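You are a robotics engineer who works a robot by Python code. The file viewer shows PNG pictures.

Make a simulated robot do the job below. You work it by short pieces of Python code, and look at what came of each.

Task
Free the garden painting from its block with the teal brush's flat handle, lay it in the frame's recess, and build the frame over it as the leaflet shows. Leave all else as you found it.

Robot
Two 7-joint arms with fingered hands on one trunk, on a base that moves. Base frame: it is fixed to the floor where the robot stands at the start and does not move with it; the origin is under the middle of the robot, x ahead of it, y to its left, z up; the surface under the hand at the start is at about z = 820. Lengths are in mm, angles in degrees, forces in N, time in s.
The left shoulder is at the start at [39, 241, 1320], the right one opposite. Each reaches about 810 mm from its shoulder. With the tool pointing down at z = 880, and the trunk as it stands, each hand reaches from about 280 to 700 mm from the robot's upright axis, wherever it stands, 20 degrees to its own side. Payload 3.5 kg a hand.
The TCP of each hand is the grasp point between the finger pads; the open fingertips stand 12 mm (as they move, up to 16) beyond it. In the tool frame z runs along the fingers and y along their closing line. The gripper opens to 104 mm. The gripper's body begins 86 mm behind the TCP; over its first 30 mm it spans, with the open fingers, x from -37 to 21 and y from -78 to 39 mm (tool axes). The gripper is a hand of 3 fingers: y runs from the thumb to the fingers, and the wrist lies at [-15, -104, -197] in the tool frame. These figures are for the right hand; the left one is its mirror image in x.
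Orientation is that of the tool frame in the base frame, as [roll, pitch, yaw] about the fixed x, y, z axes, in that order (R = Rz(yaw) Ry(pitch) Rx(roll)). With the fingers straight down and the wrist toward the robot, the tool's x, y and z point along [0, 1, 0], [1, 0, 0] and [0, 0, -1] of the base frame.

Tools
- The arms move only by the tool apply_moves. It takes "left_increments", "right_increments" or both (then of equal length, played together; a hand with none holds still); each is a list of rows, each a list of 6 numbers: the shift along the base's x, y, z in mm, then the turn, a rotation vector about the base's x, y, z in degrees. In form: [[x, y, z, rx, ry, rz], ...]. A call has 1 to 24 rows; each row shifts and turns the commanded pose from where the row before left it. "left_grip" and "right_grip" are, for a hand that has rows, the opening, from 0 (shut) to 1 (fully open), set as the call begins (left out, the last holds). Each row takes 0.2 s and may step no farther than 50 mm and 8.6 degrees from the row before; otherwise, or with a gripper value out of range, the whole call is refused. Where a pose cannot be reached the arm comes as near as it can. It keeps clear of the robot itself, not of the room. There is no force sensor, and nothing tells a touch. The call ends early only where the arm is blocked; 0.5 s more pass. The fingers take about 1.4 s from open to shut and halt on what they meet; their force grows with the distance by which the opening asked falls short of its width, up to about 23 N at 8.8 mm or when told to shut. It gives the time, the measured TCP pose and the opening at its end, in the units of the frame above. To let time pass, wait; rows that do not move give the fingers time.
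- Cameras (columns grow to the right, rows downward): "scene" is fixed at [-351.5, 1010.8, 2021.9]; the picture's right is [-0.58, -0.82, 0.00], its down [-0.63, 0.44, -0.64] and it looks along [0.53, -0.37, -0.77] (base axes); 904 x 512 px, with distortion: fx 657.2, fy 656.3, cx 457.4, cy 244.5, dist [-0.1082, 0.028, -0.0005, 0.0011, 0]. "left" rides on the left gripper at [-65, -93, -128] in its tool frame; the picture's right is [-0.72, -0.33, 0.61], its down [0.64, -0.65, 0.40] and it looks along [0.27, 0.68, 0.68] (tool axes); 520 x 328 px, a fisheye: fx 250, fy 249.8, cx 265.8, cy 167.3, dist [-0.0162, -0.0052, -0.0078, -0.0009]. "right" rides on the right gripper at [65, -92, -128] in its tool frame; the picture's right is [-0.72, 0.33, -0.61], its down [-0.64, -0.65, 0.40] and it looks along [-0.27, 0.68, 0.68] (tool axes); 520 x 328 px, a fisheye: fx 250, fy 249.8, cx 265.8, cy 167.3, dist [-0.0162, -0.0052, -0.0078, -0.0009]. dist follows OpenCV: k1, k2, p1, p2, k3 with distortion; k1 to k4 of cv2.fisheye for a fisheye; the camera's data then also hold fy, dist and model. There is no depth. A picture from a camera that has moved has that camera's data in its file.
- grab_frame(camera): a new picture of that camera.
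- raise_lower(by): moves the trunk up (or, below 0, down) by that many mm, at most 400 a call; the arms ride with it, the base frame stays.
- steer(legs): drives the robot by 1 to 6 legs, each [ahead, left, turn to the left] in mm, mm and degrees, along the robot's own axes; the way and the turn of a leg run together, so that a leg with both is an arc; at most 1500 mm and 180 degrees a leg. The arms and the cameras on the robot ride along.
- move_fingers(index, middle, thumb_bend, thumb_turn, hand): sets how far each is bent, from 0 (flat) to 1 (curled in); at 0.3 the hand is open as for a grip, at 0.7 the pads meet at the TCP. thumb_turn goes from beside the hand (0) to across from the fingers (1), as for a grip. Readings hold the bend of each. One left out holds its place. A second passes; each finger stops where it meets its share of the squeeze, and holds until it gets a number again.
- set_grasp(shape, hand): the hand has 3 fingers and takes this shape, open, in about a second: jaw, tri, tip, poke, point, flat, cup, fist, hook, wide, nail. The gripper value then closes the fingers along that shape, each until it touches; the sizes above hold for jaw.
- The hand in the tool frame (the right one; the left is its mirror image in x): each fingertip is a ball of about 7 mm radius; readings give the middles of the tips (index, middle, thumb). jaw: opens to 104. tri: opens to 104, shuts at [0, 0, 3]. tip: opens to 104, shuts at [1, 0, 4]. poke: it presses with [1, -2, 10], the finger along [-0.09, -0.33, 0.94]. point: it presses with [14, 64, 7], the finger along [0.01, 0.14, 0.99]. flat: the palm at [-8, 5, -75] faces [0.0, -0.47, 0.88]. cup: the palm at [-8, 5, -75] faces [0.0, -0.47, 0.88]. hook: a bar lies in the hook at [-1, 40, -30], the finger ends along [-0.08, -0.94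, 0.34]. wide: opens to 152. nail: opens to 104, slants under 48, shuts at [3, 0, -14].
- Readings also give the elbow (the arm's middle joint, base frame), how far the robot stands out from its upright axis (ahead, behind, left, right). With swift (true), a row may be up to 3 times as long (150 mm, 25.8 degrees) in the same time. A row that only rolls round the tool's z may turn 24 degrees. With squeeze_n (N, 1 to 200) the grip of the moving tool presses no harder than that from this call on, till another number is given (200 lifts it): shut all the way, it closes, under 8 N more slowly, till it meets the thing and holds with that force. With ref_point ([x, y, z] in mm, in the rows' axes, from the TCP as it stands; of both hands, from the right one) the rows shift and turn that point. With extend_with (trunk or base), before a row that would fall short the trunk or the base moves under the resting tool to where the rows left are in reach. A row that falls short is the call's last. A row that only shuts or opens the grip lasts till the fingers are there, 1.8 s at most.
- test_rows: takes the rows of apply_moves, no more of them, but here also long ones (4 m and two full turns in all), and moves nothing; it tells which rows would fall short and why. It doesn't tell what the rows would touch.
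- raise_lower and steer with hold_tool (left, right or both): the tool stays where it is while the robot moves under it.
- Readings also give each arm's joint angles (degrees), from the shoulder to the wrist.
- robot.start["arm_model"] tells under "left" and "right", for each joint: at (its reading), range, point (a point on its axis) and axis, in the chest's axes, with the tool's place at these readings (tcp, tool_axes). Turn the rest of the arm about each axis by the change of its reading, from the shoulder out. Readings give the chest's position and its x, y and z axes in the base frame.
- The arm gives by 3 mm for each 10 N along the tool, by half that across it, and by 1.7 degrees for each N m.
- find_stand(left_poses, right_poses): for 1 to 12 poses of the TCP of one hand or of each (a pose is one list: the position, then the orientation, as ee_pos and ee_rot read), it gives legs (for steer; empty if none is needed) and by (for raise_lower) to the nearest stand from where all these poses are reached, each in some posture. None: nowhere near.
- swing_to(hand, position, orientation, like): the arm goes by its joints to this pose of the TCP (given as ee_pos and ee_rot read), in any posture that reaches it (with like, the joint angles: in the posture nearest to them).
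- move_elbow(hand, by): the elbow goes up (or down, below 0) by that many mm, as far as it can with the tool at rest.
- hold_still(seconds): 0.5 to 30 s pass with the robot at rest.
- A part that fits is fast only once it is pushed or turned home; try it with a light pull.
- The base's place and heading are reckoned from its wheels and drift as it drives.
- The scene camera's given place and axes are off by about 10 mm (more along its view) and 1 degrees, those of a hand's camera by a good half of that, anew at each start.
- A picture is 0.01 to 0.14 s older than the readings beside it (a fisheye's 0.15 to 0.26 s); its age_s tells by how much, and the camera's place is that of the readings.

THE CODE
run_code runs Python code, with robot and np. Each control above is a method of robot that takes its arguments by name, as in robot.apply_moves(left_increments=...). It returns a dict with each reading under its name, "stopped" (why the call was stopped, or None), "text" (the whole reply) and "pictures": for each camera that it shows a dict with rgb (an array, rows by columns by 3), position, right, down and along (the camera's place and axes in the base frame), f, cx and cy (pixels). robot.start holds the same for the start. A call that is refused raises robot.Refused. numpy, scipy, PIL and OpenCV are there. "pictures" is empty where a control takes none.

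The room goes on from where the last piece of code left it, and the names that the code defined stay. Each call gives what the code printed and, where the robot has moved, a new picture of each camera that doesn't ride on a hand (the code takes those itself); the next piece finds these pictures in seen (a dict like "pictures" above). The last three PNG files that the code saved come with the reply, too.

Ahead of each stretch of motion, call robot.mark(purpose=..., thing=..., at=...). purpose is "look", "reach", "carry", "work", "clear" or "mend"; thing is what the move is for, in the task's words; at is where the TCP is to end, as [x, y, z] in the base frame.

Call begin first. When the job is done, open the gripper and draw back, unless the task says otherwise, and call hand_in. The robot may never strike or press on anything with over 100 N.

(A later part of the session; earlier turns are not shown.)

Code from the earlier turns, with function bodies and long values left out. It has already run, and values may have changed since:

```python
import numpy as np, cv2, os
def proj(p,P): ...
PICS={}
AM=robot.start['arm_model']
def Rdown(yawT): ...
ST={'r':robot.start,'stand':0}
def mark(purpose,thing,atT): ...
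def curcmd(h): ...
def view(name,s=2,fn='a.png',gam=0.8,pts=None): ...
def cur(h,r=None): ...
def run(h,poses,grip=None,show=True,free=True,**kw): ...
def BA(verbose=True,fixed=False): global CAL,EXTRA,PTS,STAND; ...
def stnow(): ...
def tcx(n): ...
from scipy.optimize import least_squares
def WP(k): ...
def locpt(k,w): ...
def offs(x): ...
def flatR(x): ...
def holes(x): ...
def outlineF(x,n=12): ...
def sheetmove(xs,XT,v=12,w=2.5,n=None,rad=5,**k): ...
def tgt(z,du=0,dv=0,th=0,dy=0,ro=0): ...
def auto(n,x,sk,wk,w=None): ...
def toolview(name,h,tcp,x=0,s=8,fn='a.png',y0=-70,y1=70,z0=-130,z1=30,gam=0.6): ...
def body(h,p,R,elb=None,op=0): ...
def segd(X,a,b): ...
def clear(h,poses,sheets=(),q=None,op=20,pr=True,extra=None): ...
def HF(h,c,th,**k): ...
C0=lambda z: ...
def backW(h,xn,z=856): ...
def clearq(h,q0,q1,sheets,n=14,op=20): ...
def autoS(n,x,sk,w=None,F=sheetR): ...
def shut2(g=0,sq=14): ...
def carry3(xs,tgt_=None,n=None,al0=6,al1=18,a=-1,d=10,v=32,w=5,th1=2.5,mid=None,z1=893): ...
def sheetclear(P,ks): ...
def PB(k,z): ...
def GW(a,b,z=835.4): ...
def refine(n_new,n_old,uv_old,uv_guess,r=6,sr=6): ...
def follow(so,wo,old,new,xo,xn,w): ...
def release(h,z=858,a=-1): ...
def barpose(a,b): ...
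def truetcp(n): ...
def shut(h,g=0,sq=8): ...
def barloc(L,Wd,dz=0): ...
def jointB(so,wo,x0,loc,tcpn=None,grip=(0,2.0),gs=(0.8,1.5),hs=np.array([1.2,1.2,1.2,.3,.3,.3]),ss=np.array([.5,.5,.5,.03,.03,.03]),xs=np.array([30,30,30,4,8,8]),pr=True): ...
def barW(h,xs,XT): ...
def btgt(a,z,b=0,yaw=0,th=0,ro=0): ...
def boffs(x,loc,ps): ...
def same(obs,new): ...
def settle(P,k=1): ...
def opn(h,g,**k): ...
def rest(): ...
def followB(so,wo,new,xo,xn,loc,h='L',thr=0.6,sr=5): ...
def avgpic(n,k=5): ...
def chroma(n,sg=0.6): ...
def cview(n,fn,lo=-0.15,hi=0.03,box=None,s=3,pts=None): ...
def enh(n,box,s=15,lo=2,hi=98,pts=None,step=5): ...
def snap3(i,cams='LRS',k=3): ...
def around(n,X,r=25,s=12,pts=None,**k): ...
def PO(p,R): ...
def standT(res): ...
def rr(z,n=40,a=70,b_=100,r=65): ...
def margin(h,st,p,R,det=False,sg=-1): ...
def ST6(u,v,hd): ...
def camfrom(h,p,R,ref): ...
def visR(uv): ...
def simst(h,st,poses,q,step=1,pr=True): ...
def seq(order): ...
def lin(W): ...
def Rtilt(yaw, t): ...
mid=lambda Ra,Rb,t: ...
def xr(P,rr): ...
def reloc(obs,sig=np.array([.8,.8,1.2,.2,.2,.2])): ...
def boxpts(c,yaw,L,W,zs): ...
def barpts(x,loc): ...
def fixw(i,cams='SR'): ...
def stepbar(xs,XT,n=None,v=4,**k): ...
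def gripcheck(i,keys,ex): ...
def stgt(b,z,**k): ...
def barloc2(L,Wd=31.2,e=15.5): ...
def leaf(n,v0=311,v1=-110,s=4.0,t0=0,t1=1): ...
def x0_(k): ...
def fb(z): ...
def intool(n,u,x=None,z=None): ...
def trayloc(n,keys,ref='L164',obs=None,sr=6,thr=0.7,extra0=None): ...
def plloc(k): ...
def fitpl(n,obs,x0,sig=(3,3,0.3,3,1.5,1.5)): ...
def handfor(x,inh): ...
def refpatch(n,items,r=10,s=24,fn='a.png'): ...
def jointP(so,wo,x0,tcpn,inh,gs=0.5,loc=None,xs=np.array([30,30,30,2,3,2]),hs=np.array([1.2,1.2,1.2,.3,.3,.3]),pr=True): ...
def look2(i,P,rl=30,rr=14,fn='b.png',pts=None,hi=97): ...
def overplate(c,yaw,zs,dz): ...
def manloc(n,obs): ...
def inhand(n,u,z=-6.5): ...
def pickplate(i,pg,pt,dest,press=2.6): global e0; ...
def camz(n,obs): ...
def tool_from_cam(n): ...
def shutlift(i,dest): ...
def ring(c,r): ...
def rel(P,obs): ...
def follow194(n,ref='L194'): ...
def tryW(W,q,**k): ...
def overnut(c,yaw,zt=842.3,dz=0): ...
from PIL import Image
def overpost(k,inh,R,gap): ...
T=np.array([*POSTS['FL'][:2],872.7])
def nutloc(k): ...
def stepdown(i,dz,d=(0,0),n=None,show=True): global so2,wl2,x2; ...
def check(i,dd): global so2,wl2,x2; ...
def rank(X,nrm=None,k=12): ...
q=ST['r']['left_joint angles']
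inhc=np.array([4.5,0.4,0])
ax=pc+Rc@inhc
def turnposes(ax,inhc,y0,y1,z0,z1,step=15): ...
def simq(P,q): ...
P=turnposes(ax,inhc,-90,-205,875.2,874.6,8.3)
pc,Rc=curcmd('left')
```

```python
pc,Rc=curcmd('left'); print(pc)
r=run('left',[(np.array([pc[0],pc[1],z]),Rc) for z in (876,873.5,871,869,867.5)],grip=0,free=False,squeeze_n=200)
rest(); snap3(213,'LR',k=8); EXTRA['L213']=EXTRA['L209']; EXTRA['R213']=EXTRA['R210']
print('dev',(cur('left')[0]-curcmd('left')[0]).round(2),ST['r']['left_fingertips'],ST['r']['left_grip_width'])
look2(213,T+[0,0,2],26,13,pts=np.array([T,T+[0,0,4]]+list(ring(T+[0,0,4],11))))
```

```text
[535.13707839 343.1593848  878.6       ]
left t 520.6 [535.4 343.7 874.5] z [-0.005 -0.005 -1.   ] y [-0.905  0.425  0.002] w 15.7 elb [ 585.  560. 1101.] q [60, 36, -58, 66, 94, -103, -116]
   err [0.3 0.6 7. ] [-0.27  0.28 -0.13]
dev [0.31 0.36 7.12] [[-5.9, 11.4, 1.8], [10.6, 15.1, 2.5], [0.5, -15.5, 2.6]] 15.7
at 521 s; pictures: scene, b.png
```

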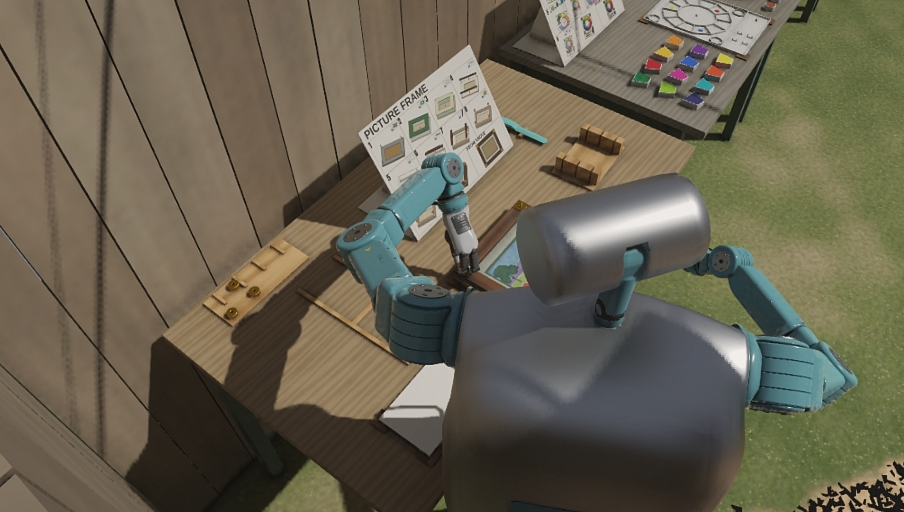

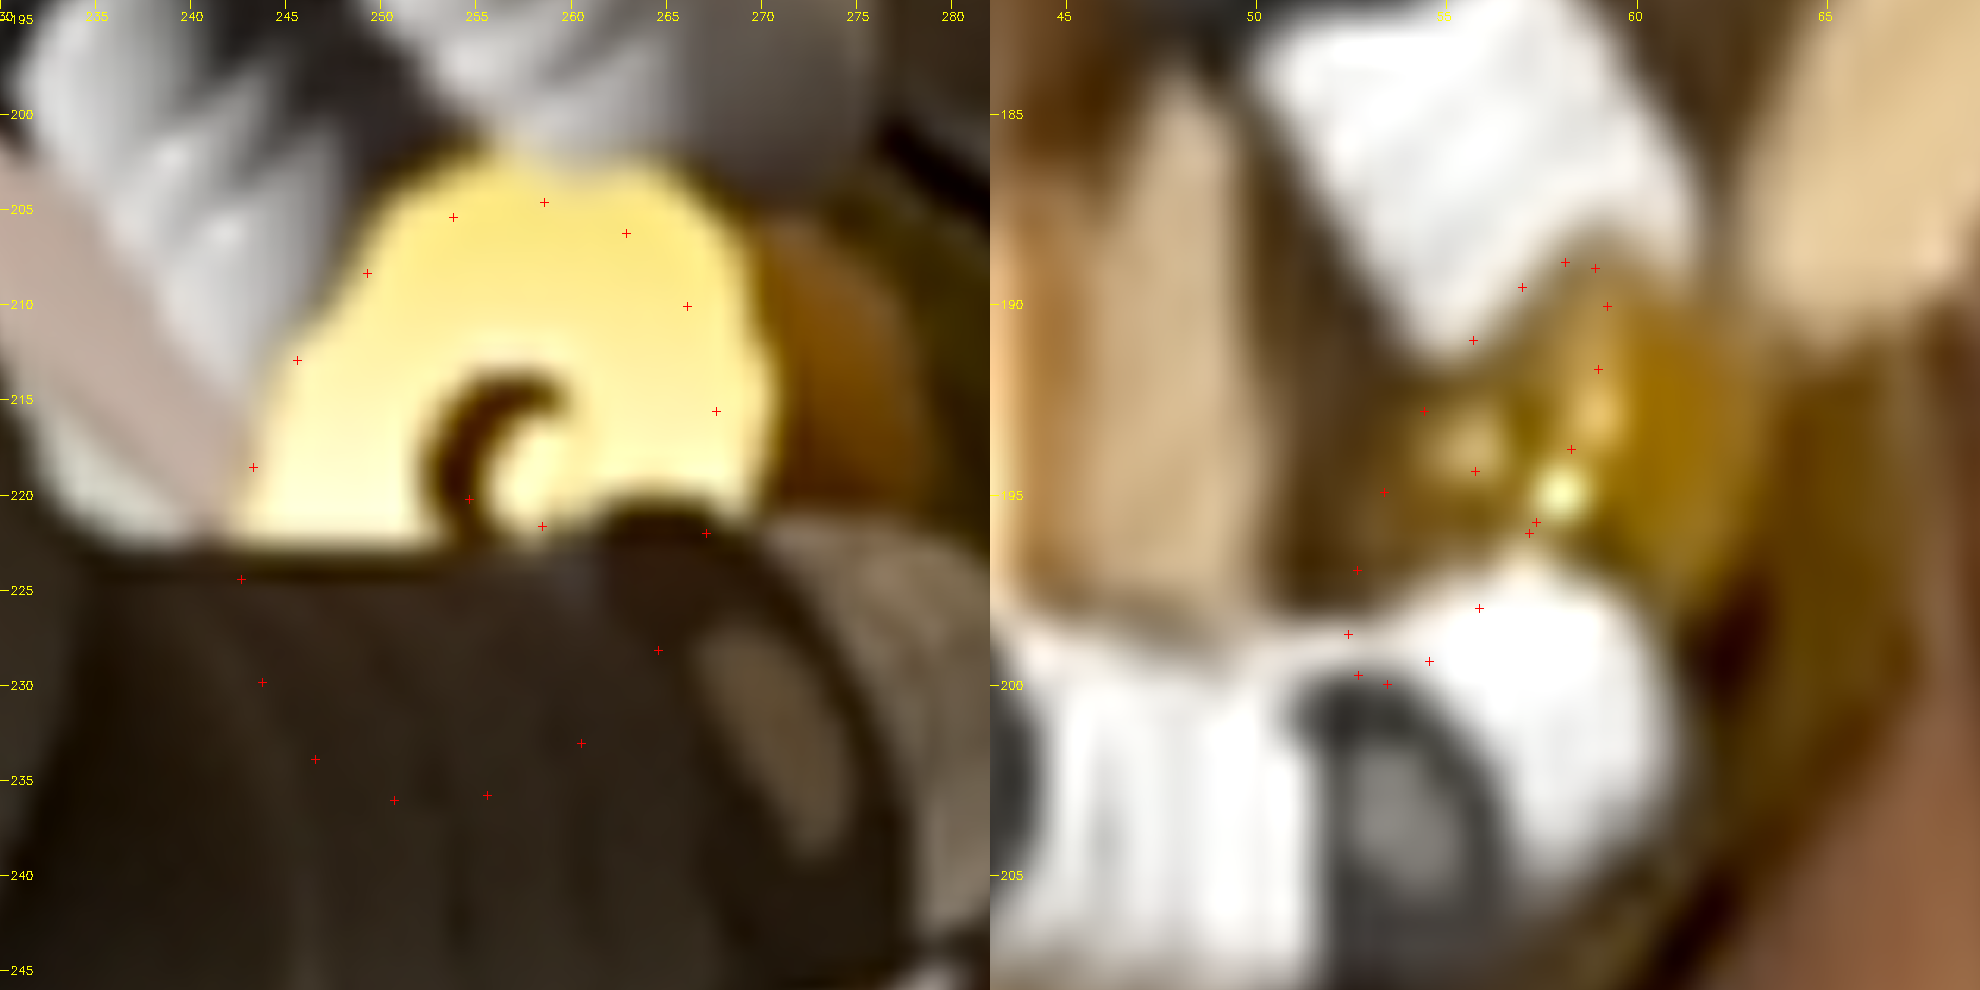

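```python
def backposes(ax,inhc,y0,y1,z0,z1,mx=18):
    # open-hand turn back: eased ends carry the shift, the middle rows are pure rolls about the post
    s=np.sign(y1-y0); mid=abs(y1-y0)-2*13; n=int(np.ceil(mid/mx)); w=np.ones(n); w[0]=w[-1]=0.8; w=w/w.sum()*mid
    ys=y0+s*np.cumsum(np.r_[0,5,8,w,8,5]); f=np.r_[1,0.5,0,np.zeros(n),0.5,1]; zs=np.r_[z0,(z0+z1)/2,z1*np.ones(n+3)]
    out=[]
    for y,k,z in zip(ys,f,zs):
        R=Rdown(y); p=np.array([ax[0],ax[1],0])-k*(R@inhc); p[2]=z; out.append((p,R))
    return out
pc,Rc=curcmd('left')
run('left',[(np.array([pc[0],pc[1],z]),Rc) for z in (871.5,875.6)],free=False,squeeze_n=14)
q=ST['r']['left_joint angles']
P=backposes(ax,inhc,-205,-25,875.6,875.6); print(len(P)); print(simst('left',stnow(),P,q,step=3))
```

```text
left t 522.0 [535.5 344.3 877.1] z [-0.003 -0.    -1.   ] y [-0.905  0.425  0.003] w 15.0 elb [ 584.  561. 1102.] q [60, 36, -58, 66, 94, -104, -115]
   err [0.4 1.2 1.5] [-0.01  0.2  -0.12]
14
   [535. 343. 876.] [60, 36, -58, 66, 94, -103, -115] sw 66 td 283 e 0.0 elb [ 585.  561. 1104.] wr [ 623.  286. 1073.]
   [533. 339. 876.] [53, 43, -52, 76, 97, -89, -91] sw 65 td 296 e 0.0 elb [ 599.  605. 1095.] wr [ 638.  329. 1073.]
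   [533. 339. 876.] [38, 57, -46, 102, 81, -55, -33] sw 73 td 310 e 0.0 elb [ 617.  696. 1100.] wr [ 604.  418. 1073.]
   [533. 339. 876.] [27, 53, -41, 120, 28, -68, 46] sw 66 td 245 e 0.0 elb [ 595.  710. 1066.] wr [ 512.  443. 1073.]
   [532. 337. 876.] [28, 36, -41, 118, 6, -100, 76] sw 50 td 204 e 0.0 elb [ 546.  658. 1014.] wr [ 449.  403. 1073.]
   [531. 335. 876.] [28, 34, -41, 116, 4, -104, 79] sw 48 td 203 e 0.0 elb [ 538.  648. 1009.] wr [ 442.  393. 1073.]
(array([  28.49192416,   33.67160468,  -40.88086505,  116.36116231,    3.90072017, -103.78798283,   78.85675386]), array([ 11.,  50.,  66., 203., -29.,  -0.]))
at 522 s; pictures: scene
```

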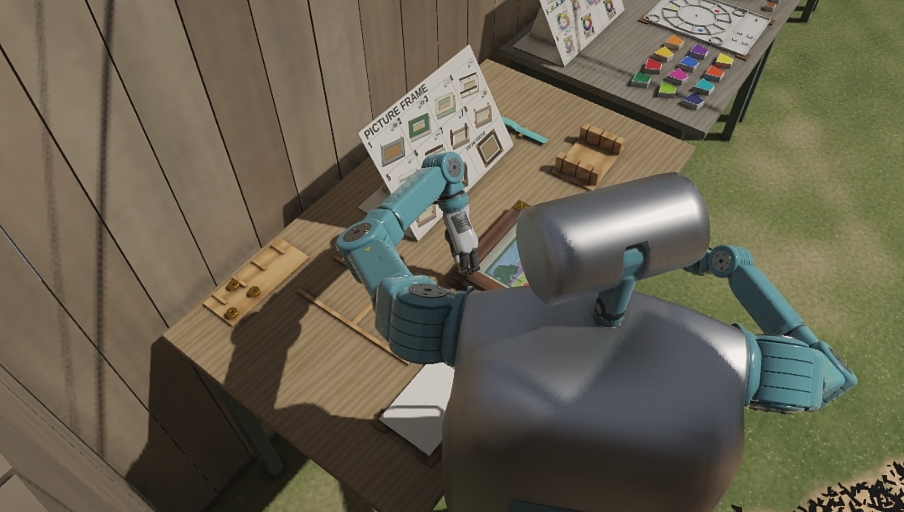

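```python
P=backposes(ax,inhc,-205,-25,875.6,875.6,mx=16)
mark('reach','nut',P[-1][0])
t0=ST['r']['time']
r=run('left',P,grip=0.38,free=False); print(r['time']-t0,len(P))
rest(); snap3(214,'LR',k=8); EXTRA['L214']=EXTRA['L209']; EXTRA['R214']=EXTRA['R210']
print('dev',(cur('left')[0]-curcmd('left')[0]).round(2),ST['r']['left_fingertips'],ST['r']['left_grip_width'])
view('L214',3,'a.png')
look2(214,T+[0,0,2],26,13,pts=np.array([T,T+[0,0,4]]+list(ring(T+[0,0,4],11))))
```

```text
left t 526.4 [530.5 335.4 877.2] z [ 0.001 -0.002 -1.   ] y [ 0.907 -0.422  0.001] w 39.9 elb [ 536.  650. 1004.] q [28, 33, -39, 117, 3, -104, 78]
   err [-0.1  0.1  1.6] [-0.13 -0.03  0.06]
4.399999999999977 15
dev [-0.65  0.05  1.16] [[-6.3, 27.4, 3.6], [10.9, 27.1, 4.4], [-0.4, -27.9, 2.1]] 39.9
at 527 s; pictures: scene, a.png, b.png
```

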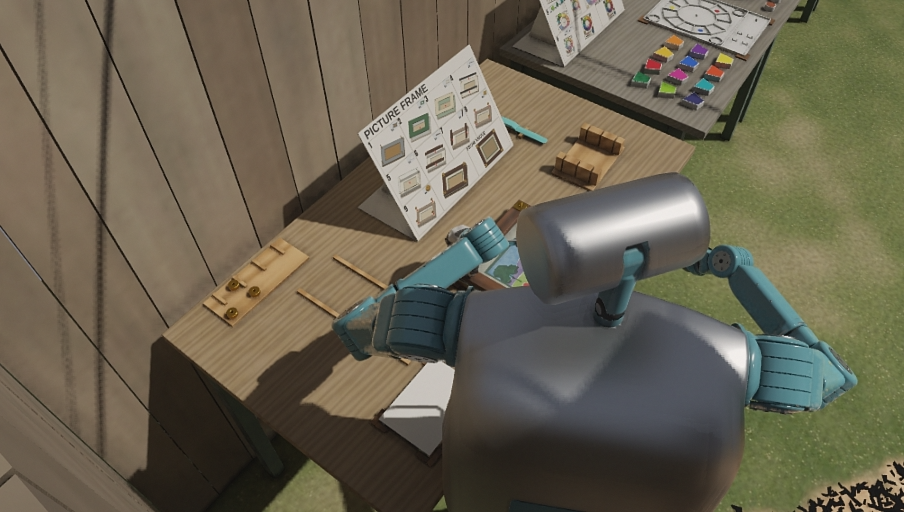

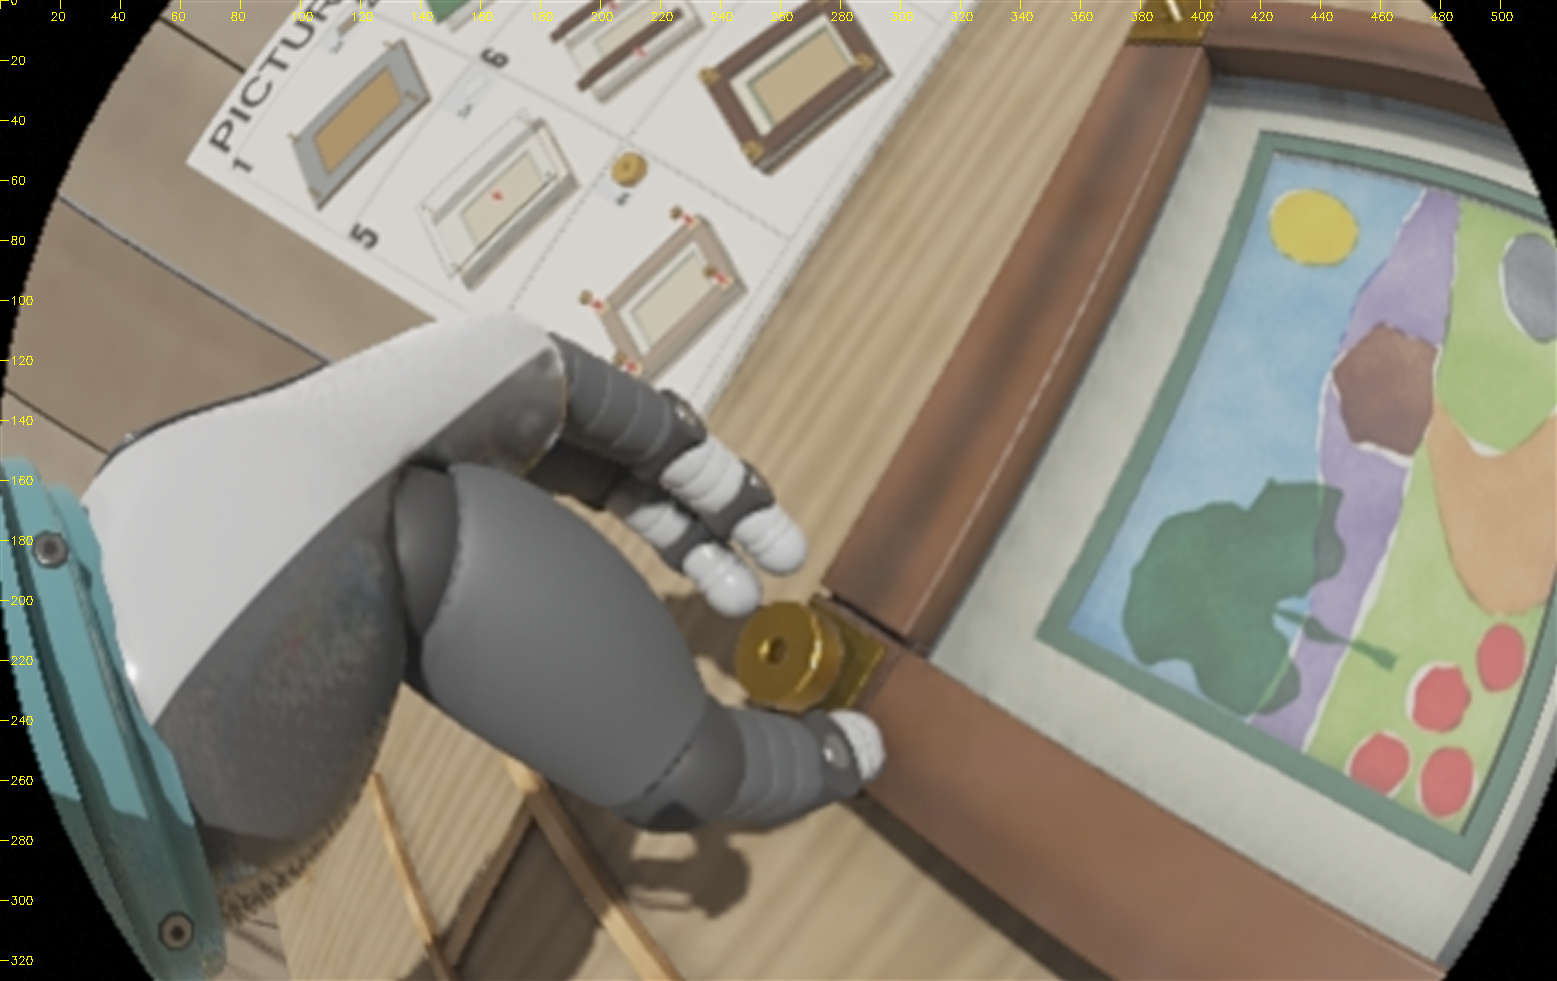

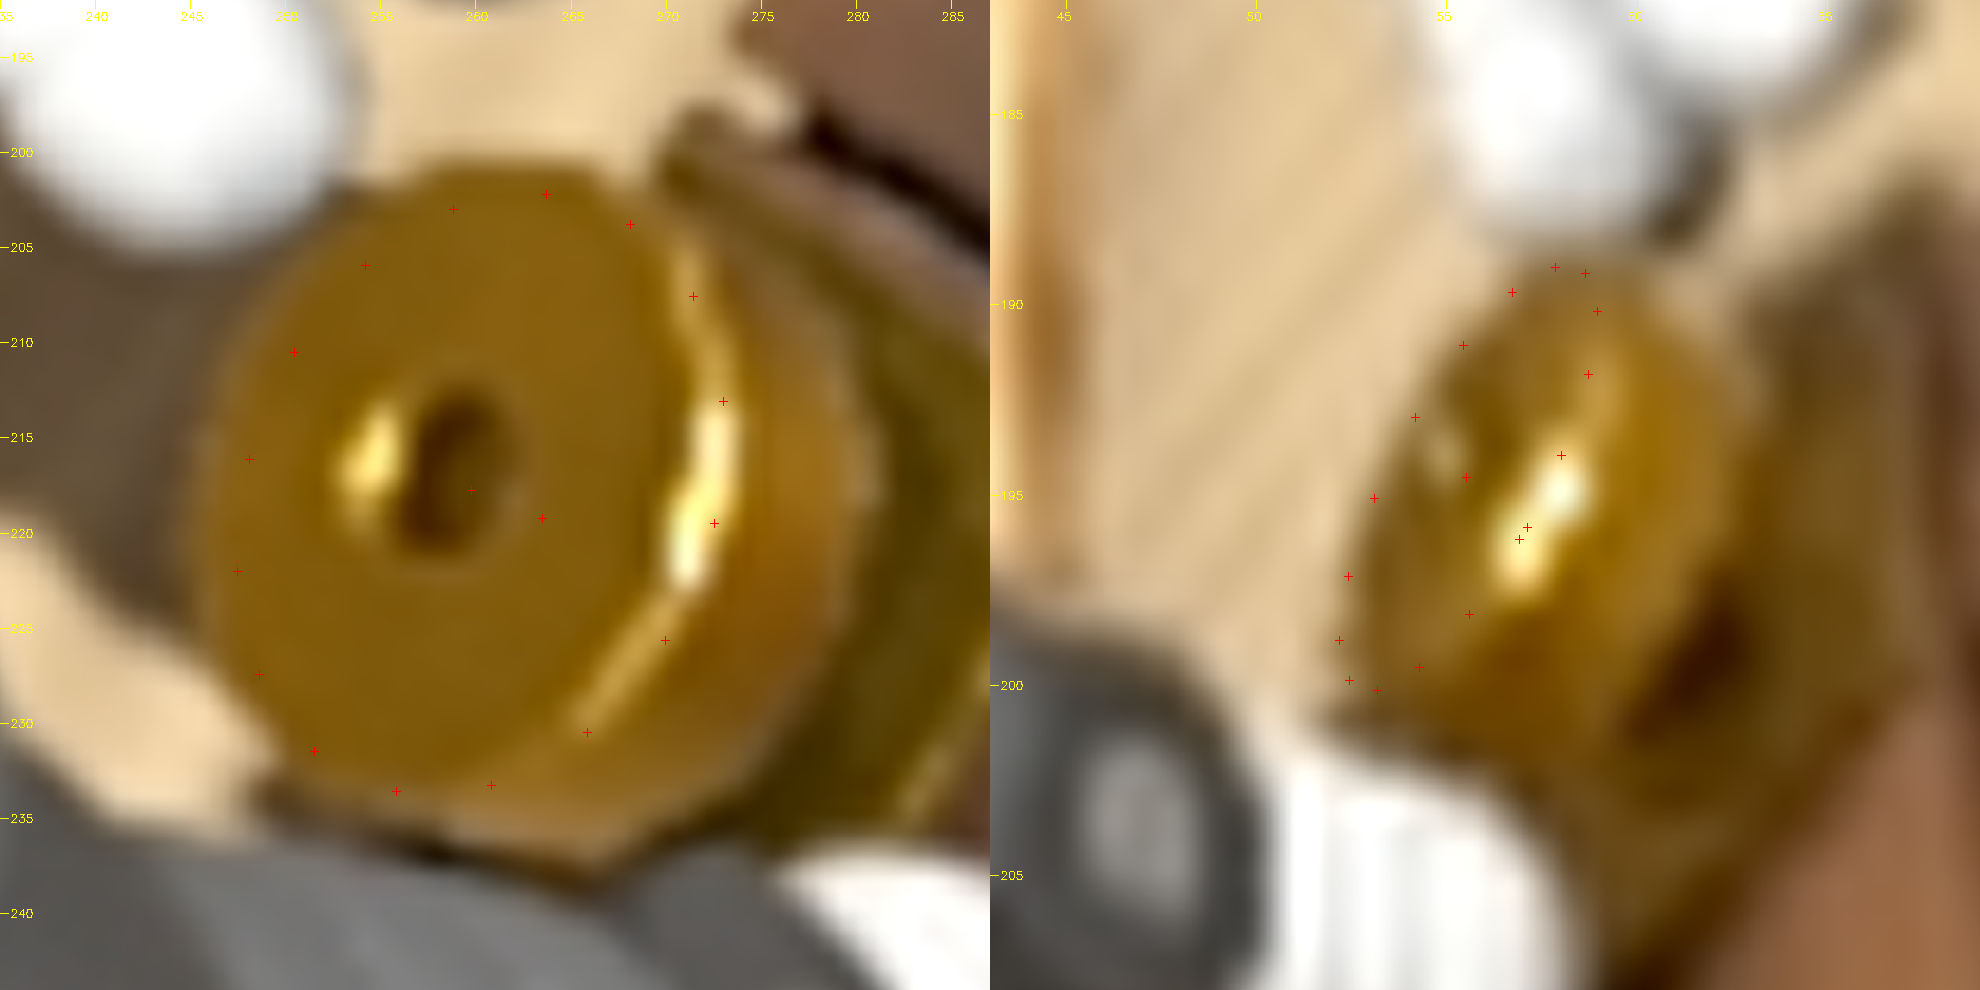

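```python
mark('work','nut',curcmd('left')[0])
r=shut('left',0,14)
P=turnposes(ax,inhc,-25,-205,875.4,873.8,8.2); print(len(P))
t0=ST['r']['time']
r=run('left',P,free=False); print(r['time']-t0)
rest(); snap3(215,'LR',k=8); EXTRA['L215']=EXTRA['L209']; EXTRA['R215']=EXTRA['R210']
print('dev',(cur('left')[0]-curcmd('left')[0]).round(2),ST['r']['left_fingertips'],ST['r']['left_grip_width'])
look2(215,T+[0,0,2],26,13,pts=np.array([T,T+[0,0,4]]+list(ring(T+[0,0,4],11))))
```

```text
left t 528.6 [530.9 335.5 877. ] z [ 0.001 -0.003 -1.   ] y [ 0.905 -0.425  0.002] w 16.1 elb [ 536.  650. 1004.] q [27, 33, -39, 117, 3, -104, 78]
  tips [[-6.3, 11.5, 3.8], [10.9, 16.2, 3.5], [-0.8, -15.6, 3.0]]
22
left t 533.4 [534.9 344.6 875.5] z [-0.002 -0.002 -1.   ] y [-0.905  0.425  0.001] w 14.4 elb [ 584.  562. 1104.] q [60, 36, -58, 66, 94, -103, -115]
   err [-0.2  1.4  1.7] [-0.14  0.12 -0.12]
4.7999999999999545
dev [0.05 1.43 1.68] [[-5.5, 10.4, 4.0], [11.3, 15.2, 3.8], [0.1, -16.1, 2.4]] 14.4
at 534 s; pictures: scene, b.png
```

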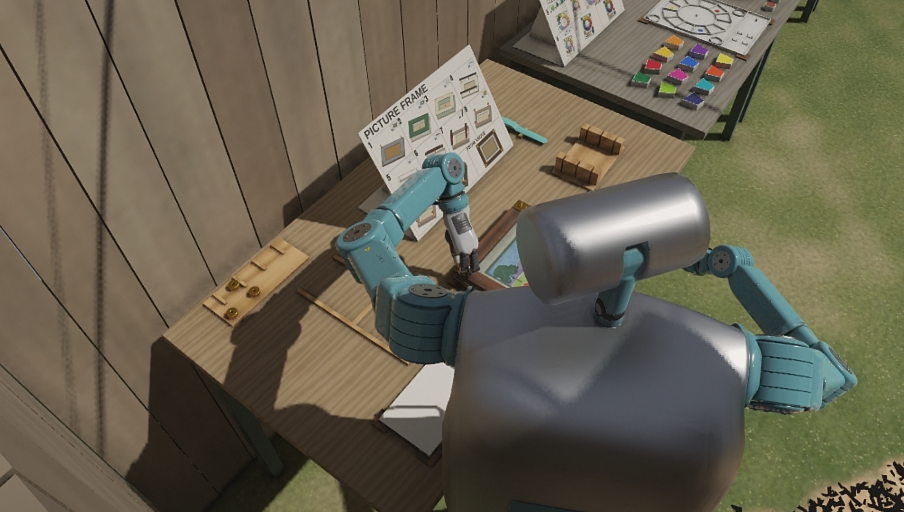

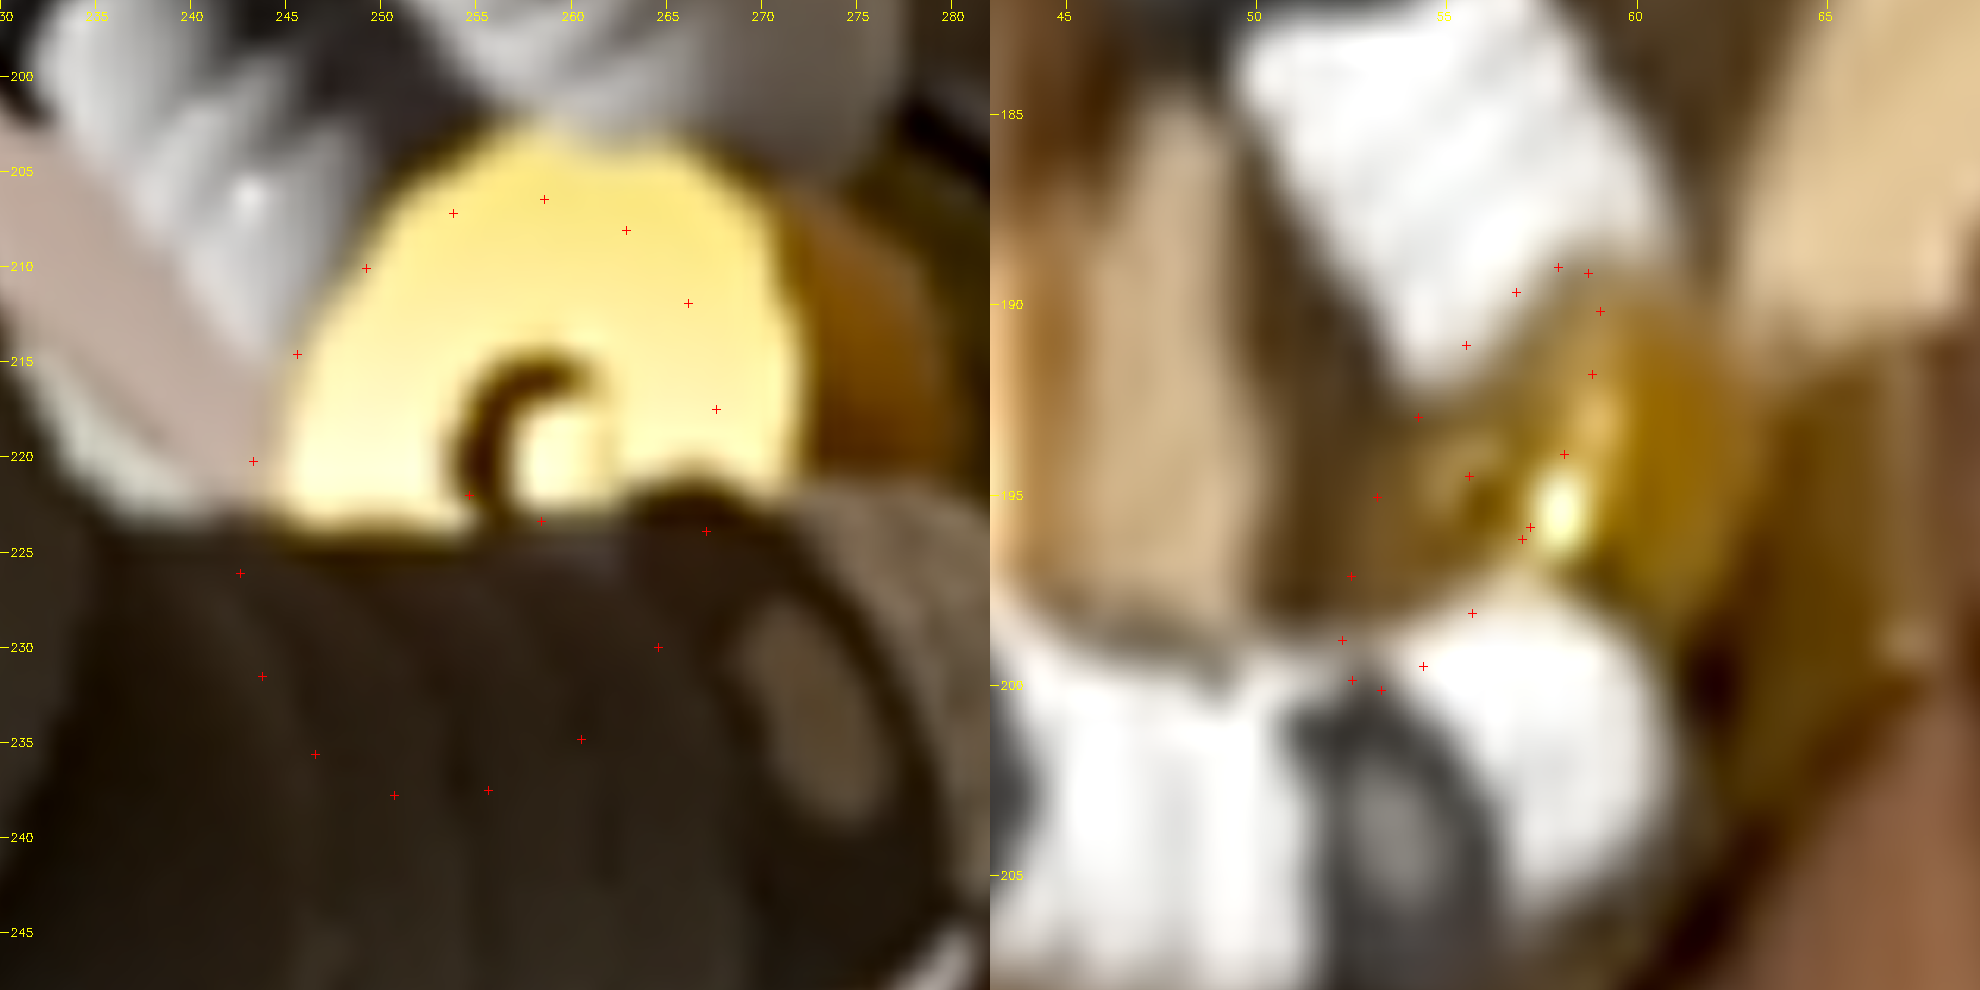

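```python
from scipy.ndimage import map_coordinates
def prof(n,c,d,t):
    I=PICS[n]['avg'].mean(2); pts=np.array(c)[None]+np.outer(t,d); nn=np.array([-d[1],d[0]])
    return np.mean([map_coordinates(I,[(pts+k*nn)[:,1],(pts+k*nn)[:,0]],order=3) for k in(-0.7,0,0.7)],0)
d=proj(tcx('L211'),T)[0]-proj(tcx('L211'),T+[0,0,1])[0]; print(d,np.linalg.norm(d)); d/=np.linalg.norm(d)
t=np.arange(-16,17,0.25)
import matplotlib; matplotlib.use('Agg'); import matplotlib.pyplot as plt
plt.figure(figsize=(16,7))
for n,c in [('L211',(258.2,218.2)),('L212',(258.8,219.5)),('L213',(256.3,218.2)),('L215',(257.8,219.2))]:
    y=prof(n,c,d,t); plt.plot(t,y,label=n)
    i=np.argmin(np.where(abs(t+2)<3,y,999)); h=(y[i]+y[(t>-10)&(t<-7)].mean())/2
    a=np.interp(-h,-y[i-14:i+1],t[i-14:i+1]); b=np.interp(h,y[i:i+14],t[i:i+14]); area=((y[(t>-10)&(t<-7)].mean()-y)[(t>-6)&(t<1.5)]).sum()*0.25/y[(t>-10)&(t<-7)].mean()
    print(n,round(a,2),round(b,2),round(b-a,2),round(area,2))
plt.legend(); plt.grid(); plt.savefig('a.png',dpi=90); plt.close()
```

```text
[0.93471546 0.35082091] 0.9983828386551499
Traceback (most recent call last):
  File "code472", line 7, in <module>
    import matplotlib; matplotlib.use('Agg'); import matplotlib.pyplot as plt
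    ^^^^^^^^^^^^^^^^^
ModuleNotFoundError: No module named 'matplotlib'
at 534 s; pictures: none, as the robot has not moved
```

```python
def cresc(n,c):
    y=prof(n,c,d,t); bg=y[(t>-10)&(t<-7)].mean()
    i=np.argmin(np.where(abs(t+2)<3,y,999)); h=(y[i]+bg)/2
    a=np.interp(-h,-y[i-12:i+1],t[i-12:i+1]); b=np.interp(h,y[i:i+12],t[i:i+12]); area=((bg-y)[(t>-6)&(t<1.5)]).sum()*0.25/bg
    print(n,round(a,2),round(b,2),'width',round(b-a,2),'area',round(area,2),y[(t>-7)&(t<7)][::2].round().astype(int).tolist())
for n,c in [('L211',(258.2,218.2)),('L212',(258.8,219.5)),('L213',(256.3,218.2)),('L215',(257.8,219.2))]: cresc(n,c)
def shift(a,b,box):
    x0,y0,x1,y1=box; A=PICS[a]['avg']; B=PICS[b]['avg']; yy,xx=np.mgrid[y0:y1,x0:x1]
    f=lambda s: np.concatenate([(map_coordinates(B[...,k],[yy+s[1],xx+s[0]],order=3)*s[2]-A[y0:y1,x0:x1,k]).ravel() for k in range(3)])
    return least_squares(f,[0,0,1.],loss='soft_l1',f_scale=5).x.round(2)
for b in ['R212','R213','R215']:
    print(b,'bg',shift('R211',b,(66,195,90,215)),shift('R211',b,(38,180,47,196)),'nut',shift('R211',b,(56,188,64,194)))
print(proj(tcx('R211'),T)[0]-proj(tcx('R211'),T+[0,0,1])[0])
ims=[enh(n,(46,182,72,208),s=25) for n in ['R211','R212','R215']]; Image.fromarray(np.hstack(ims)).save('a.png')
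```

```text
L211 -3.8 -0.14 width 3.66 area 3.03 [194, 195, 194, 188, 175, 147, 107, 69, 44, 32, 30, 41, 64, 101, 146, 183, 202, 205, 201, 194, 186, 180, 178, 181, 179, 168, 148, 124]
L212 -4.23 -0.5 width 3.73 area 3.07 [202, 202, 199, 187, 158, 116, 77, 49, 35, 31, 38, 58, 93, 140, 181, 203, 210, 208, 204, 196, 187, 180, 174, 163, 143, 119, 97, 80]
L213 -3.86 -0.26 width 3.61 area 3.03 [190, 192, 193, 184, 164, 134, 100, 67, 42, 30, 30, 43, 72, 108, 144, 173, 192, 200, 197, 188, 179, 174, 170, 162, 147, 125, 100, 77]
L215 -3.71 -0.73 width 2.98 area 2.42 [195, 197, 196, 190, 178, 154, 116, 75, 44, 33, 43, 72, 111, 154, 189, 205, 208, 206, 202, 194, 183, 172, 164, 160, 152, 136, 115, 94]
R212 bg [0. 0. 1.] [0. 0. 1.] nut [-0.03 -0.28  1.02]
R213 bg [0.   0.   0.98] [ 0.02 -0.01  0.98] nut [0.   0.   1.03]
R215 bg [0.   0.   0.99] [0.   0.   0.98] nut [ 0.   -0.    0.97]
[0.40124088 0.32932089]
at 534 s; pictures: a.png
```

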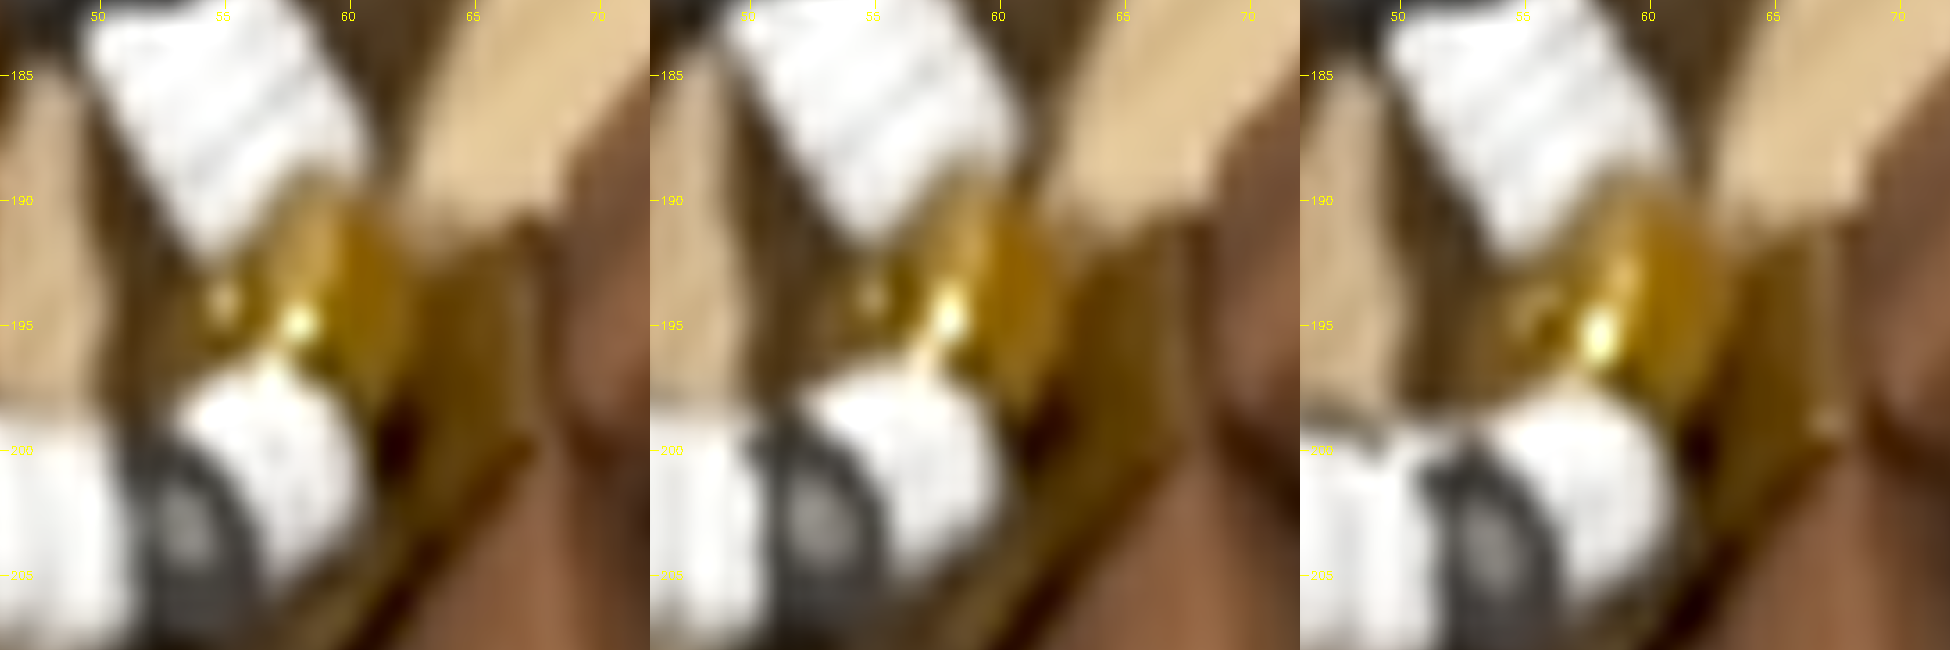

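```python
def axposes(NA,ys,zs,fs=None):
    # NA: dict ax0 (axis at ya), ax1 (axis at yb), ya, yb
    out=[]
    for j,(y,z) in enumerate(zip(ys,zs)):
        f=(y-NA['ya'])/(NA['yb']-NA['ya']); a=np.array(NA['ax0'])*(1-f)+np.array(NA['ax1'])*f
        R=Rdown(y); p=np.array([a[0],a[1],0])-R@inhc; p[2]=z+NA['dz']*f; out.append((p,R))
    return out
def curyaw():
    R=curcmd('left')[1]; y=np.degrees(np.arctan2(R[1,1],R[0,1])); return y-360 if y>90 else y
def back(NA,z,y1=None,mx=16.5):
    pc,Rc=curcmd('left'); y0=curyaw(); y1=NA['ya'] if y1 is None else y1
    pe,Re=axposes(NA,[y1],[z])[0]; c=np.r_[(np.array(NA['ax0'])+np.array(NA['ax1']))[:2]/2,pe[2]]
    mid=abs(y1-y0)-26; n=int(np.ceil(mid/mx)); w=np.ones(n); w[0]=w[-1]=0.8; w=w/w.sum()*mid
    ys=y0+np.cumsum(np.r_[5,8,w,8,5]); ps=[(pc+c)/2,c]+[c]*n+[(pe+c)/2,pe]
    P=[(pc,Rc)]+[(p.copy(),Rdown(y)) for p,y in zip(ps,ys)]
    qe,m=simst('left',stnow(),P,ST['r']['left_joint angles'],pr=False); assert m[0]>4 and m[3]>120,m
    mark('reach','nut',pe); return run('left',P,grip=0.34,free=False)
def stroke(NA,z,y1=None,sq=14,dzp=None):
    pc,Rc=curcmd('left'); y0=curyaw(); y1=NA['yb'] if y1 is None else y1
    n=int(np.ceil(abs(y1-y0)/8.3)); ys=np.linspace(y0,y1,n+1)[1:]; zs=z-1.5*(y0-ys)/360
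    P=[(pc,Rc)]+axposes(NA,ys,zs)
    qe,m=simst('left',stnow(),P,ST['r']['left_joint angles'],pr=False); assert m[0]>4 and m[3]>120,m
    mark('work','nut',P[-1][0]); run('left',P,grip=0,free=False,squeeze_n=sq); return zs[-1]
def shot(i,cams='LR'):
    rest(); snap3(i,cams,k=6)
    EXTRA['L%d'%i]=EXTRA['L209']; EXTRA['R%d'%i]=EXTRA['R210']
    print('dev',(cur('left')[0]-curcmd('left')[0]).round(2),ST['r']['left_fingertips'],ST['r']['left_grip_width'])
def strip(ns,box=(240,198,286,232),s=14,fn='a.png',cols=3):
    ims=[enh(n,box,s=s) for n in ns]
    for im,n in zip(ims,ns): cv2.putText(im,n,(50,im.shape[0]-8),0,0.7,(0,255,255),2)
    while len(ims)%cols: ims.append(np.zeros_like(ims[0]))
    Image.fromarray(np.vstack([np.hstack(ims[i:i+cols]) for i in range(0,len(ims),cols)])).save(fn)
NA=dict(ax0=ax[:2]+[0.2,0.1],ax1=ax[:2]+[0,1.0],ya=-22,yb=-209,dz=-0.8)
zn=874.5
back(NA,zn); zn=stroke(NA,zn); shot(216)
back(NA,zn); zn=stroke(NA,zn); shot(217)
strip(['L215','L216','L217']); strip(['R215','R216','R217'],(46,182,72,208),25,'b.png')
```

```text
left t 538.3 [530.8 334.8 875.9] z [ 0.001 -0.004 -1.   ] y [ 0.927 -0.375  0.002] w 34.1 elb [ 534.  645. 1009.] q [28, 33, -41, 116, 3, -105, 81]
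   err [-0.2 -0.5  1.4] [-0.21 -0.04 -0.02]
left t 544.6 [535.1 344.7 873.2] z [-0.006  0.001 -1.   ] y [-0.874  0.487  0.006] w 16.0 elb [ 586.  555. 1106.] q [62, 35, -62, 64, 95, -104, -119]
   err [-0.3  0.7  0.3] [ 0.07  0.36 -0.13]
dev [-0.35  1.12  0.15] [[-5.8, 10.8, 3.6], [11.2, 15.5, 3.7], [0.6, -16.0, 1.8]] 16.0
left t 549.3 [530.6 334.6 873.6] z [ 0.002  0.001 -1.   ] y [ 0.928 -0.373  0.002] w 36.2 elb [ 540.  641. 1012.] q [30, 34, -43, 115, 4, -105, 83]
   err [-0.5 -0.7 -0.1] [ 0.04 -0.13  0.12]
left t 555.2 [537.1 345.1 871.4] z [-0.003 -0.008 -1.   ] y [-0.876  0.483 -0.001] w 16.1 elb [ 586.  556. 1111.] q [63, 36, -64, 65, 96, -102, -119]
   err [ 1.7  1.1 -0.7] [-0.44  0.17  0.11]
dev [ 1.19  1.04 -0.98] [[-5.7, 12.9, 3.0], [11.5, 16.9, 3.0], [0.2, -15.4, 3.4]] 16.9
at 556 s; pictures: scene, a.png, b.png
```

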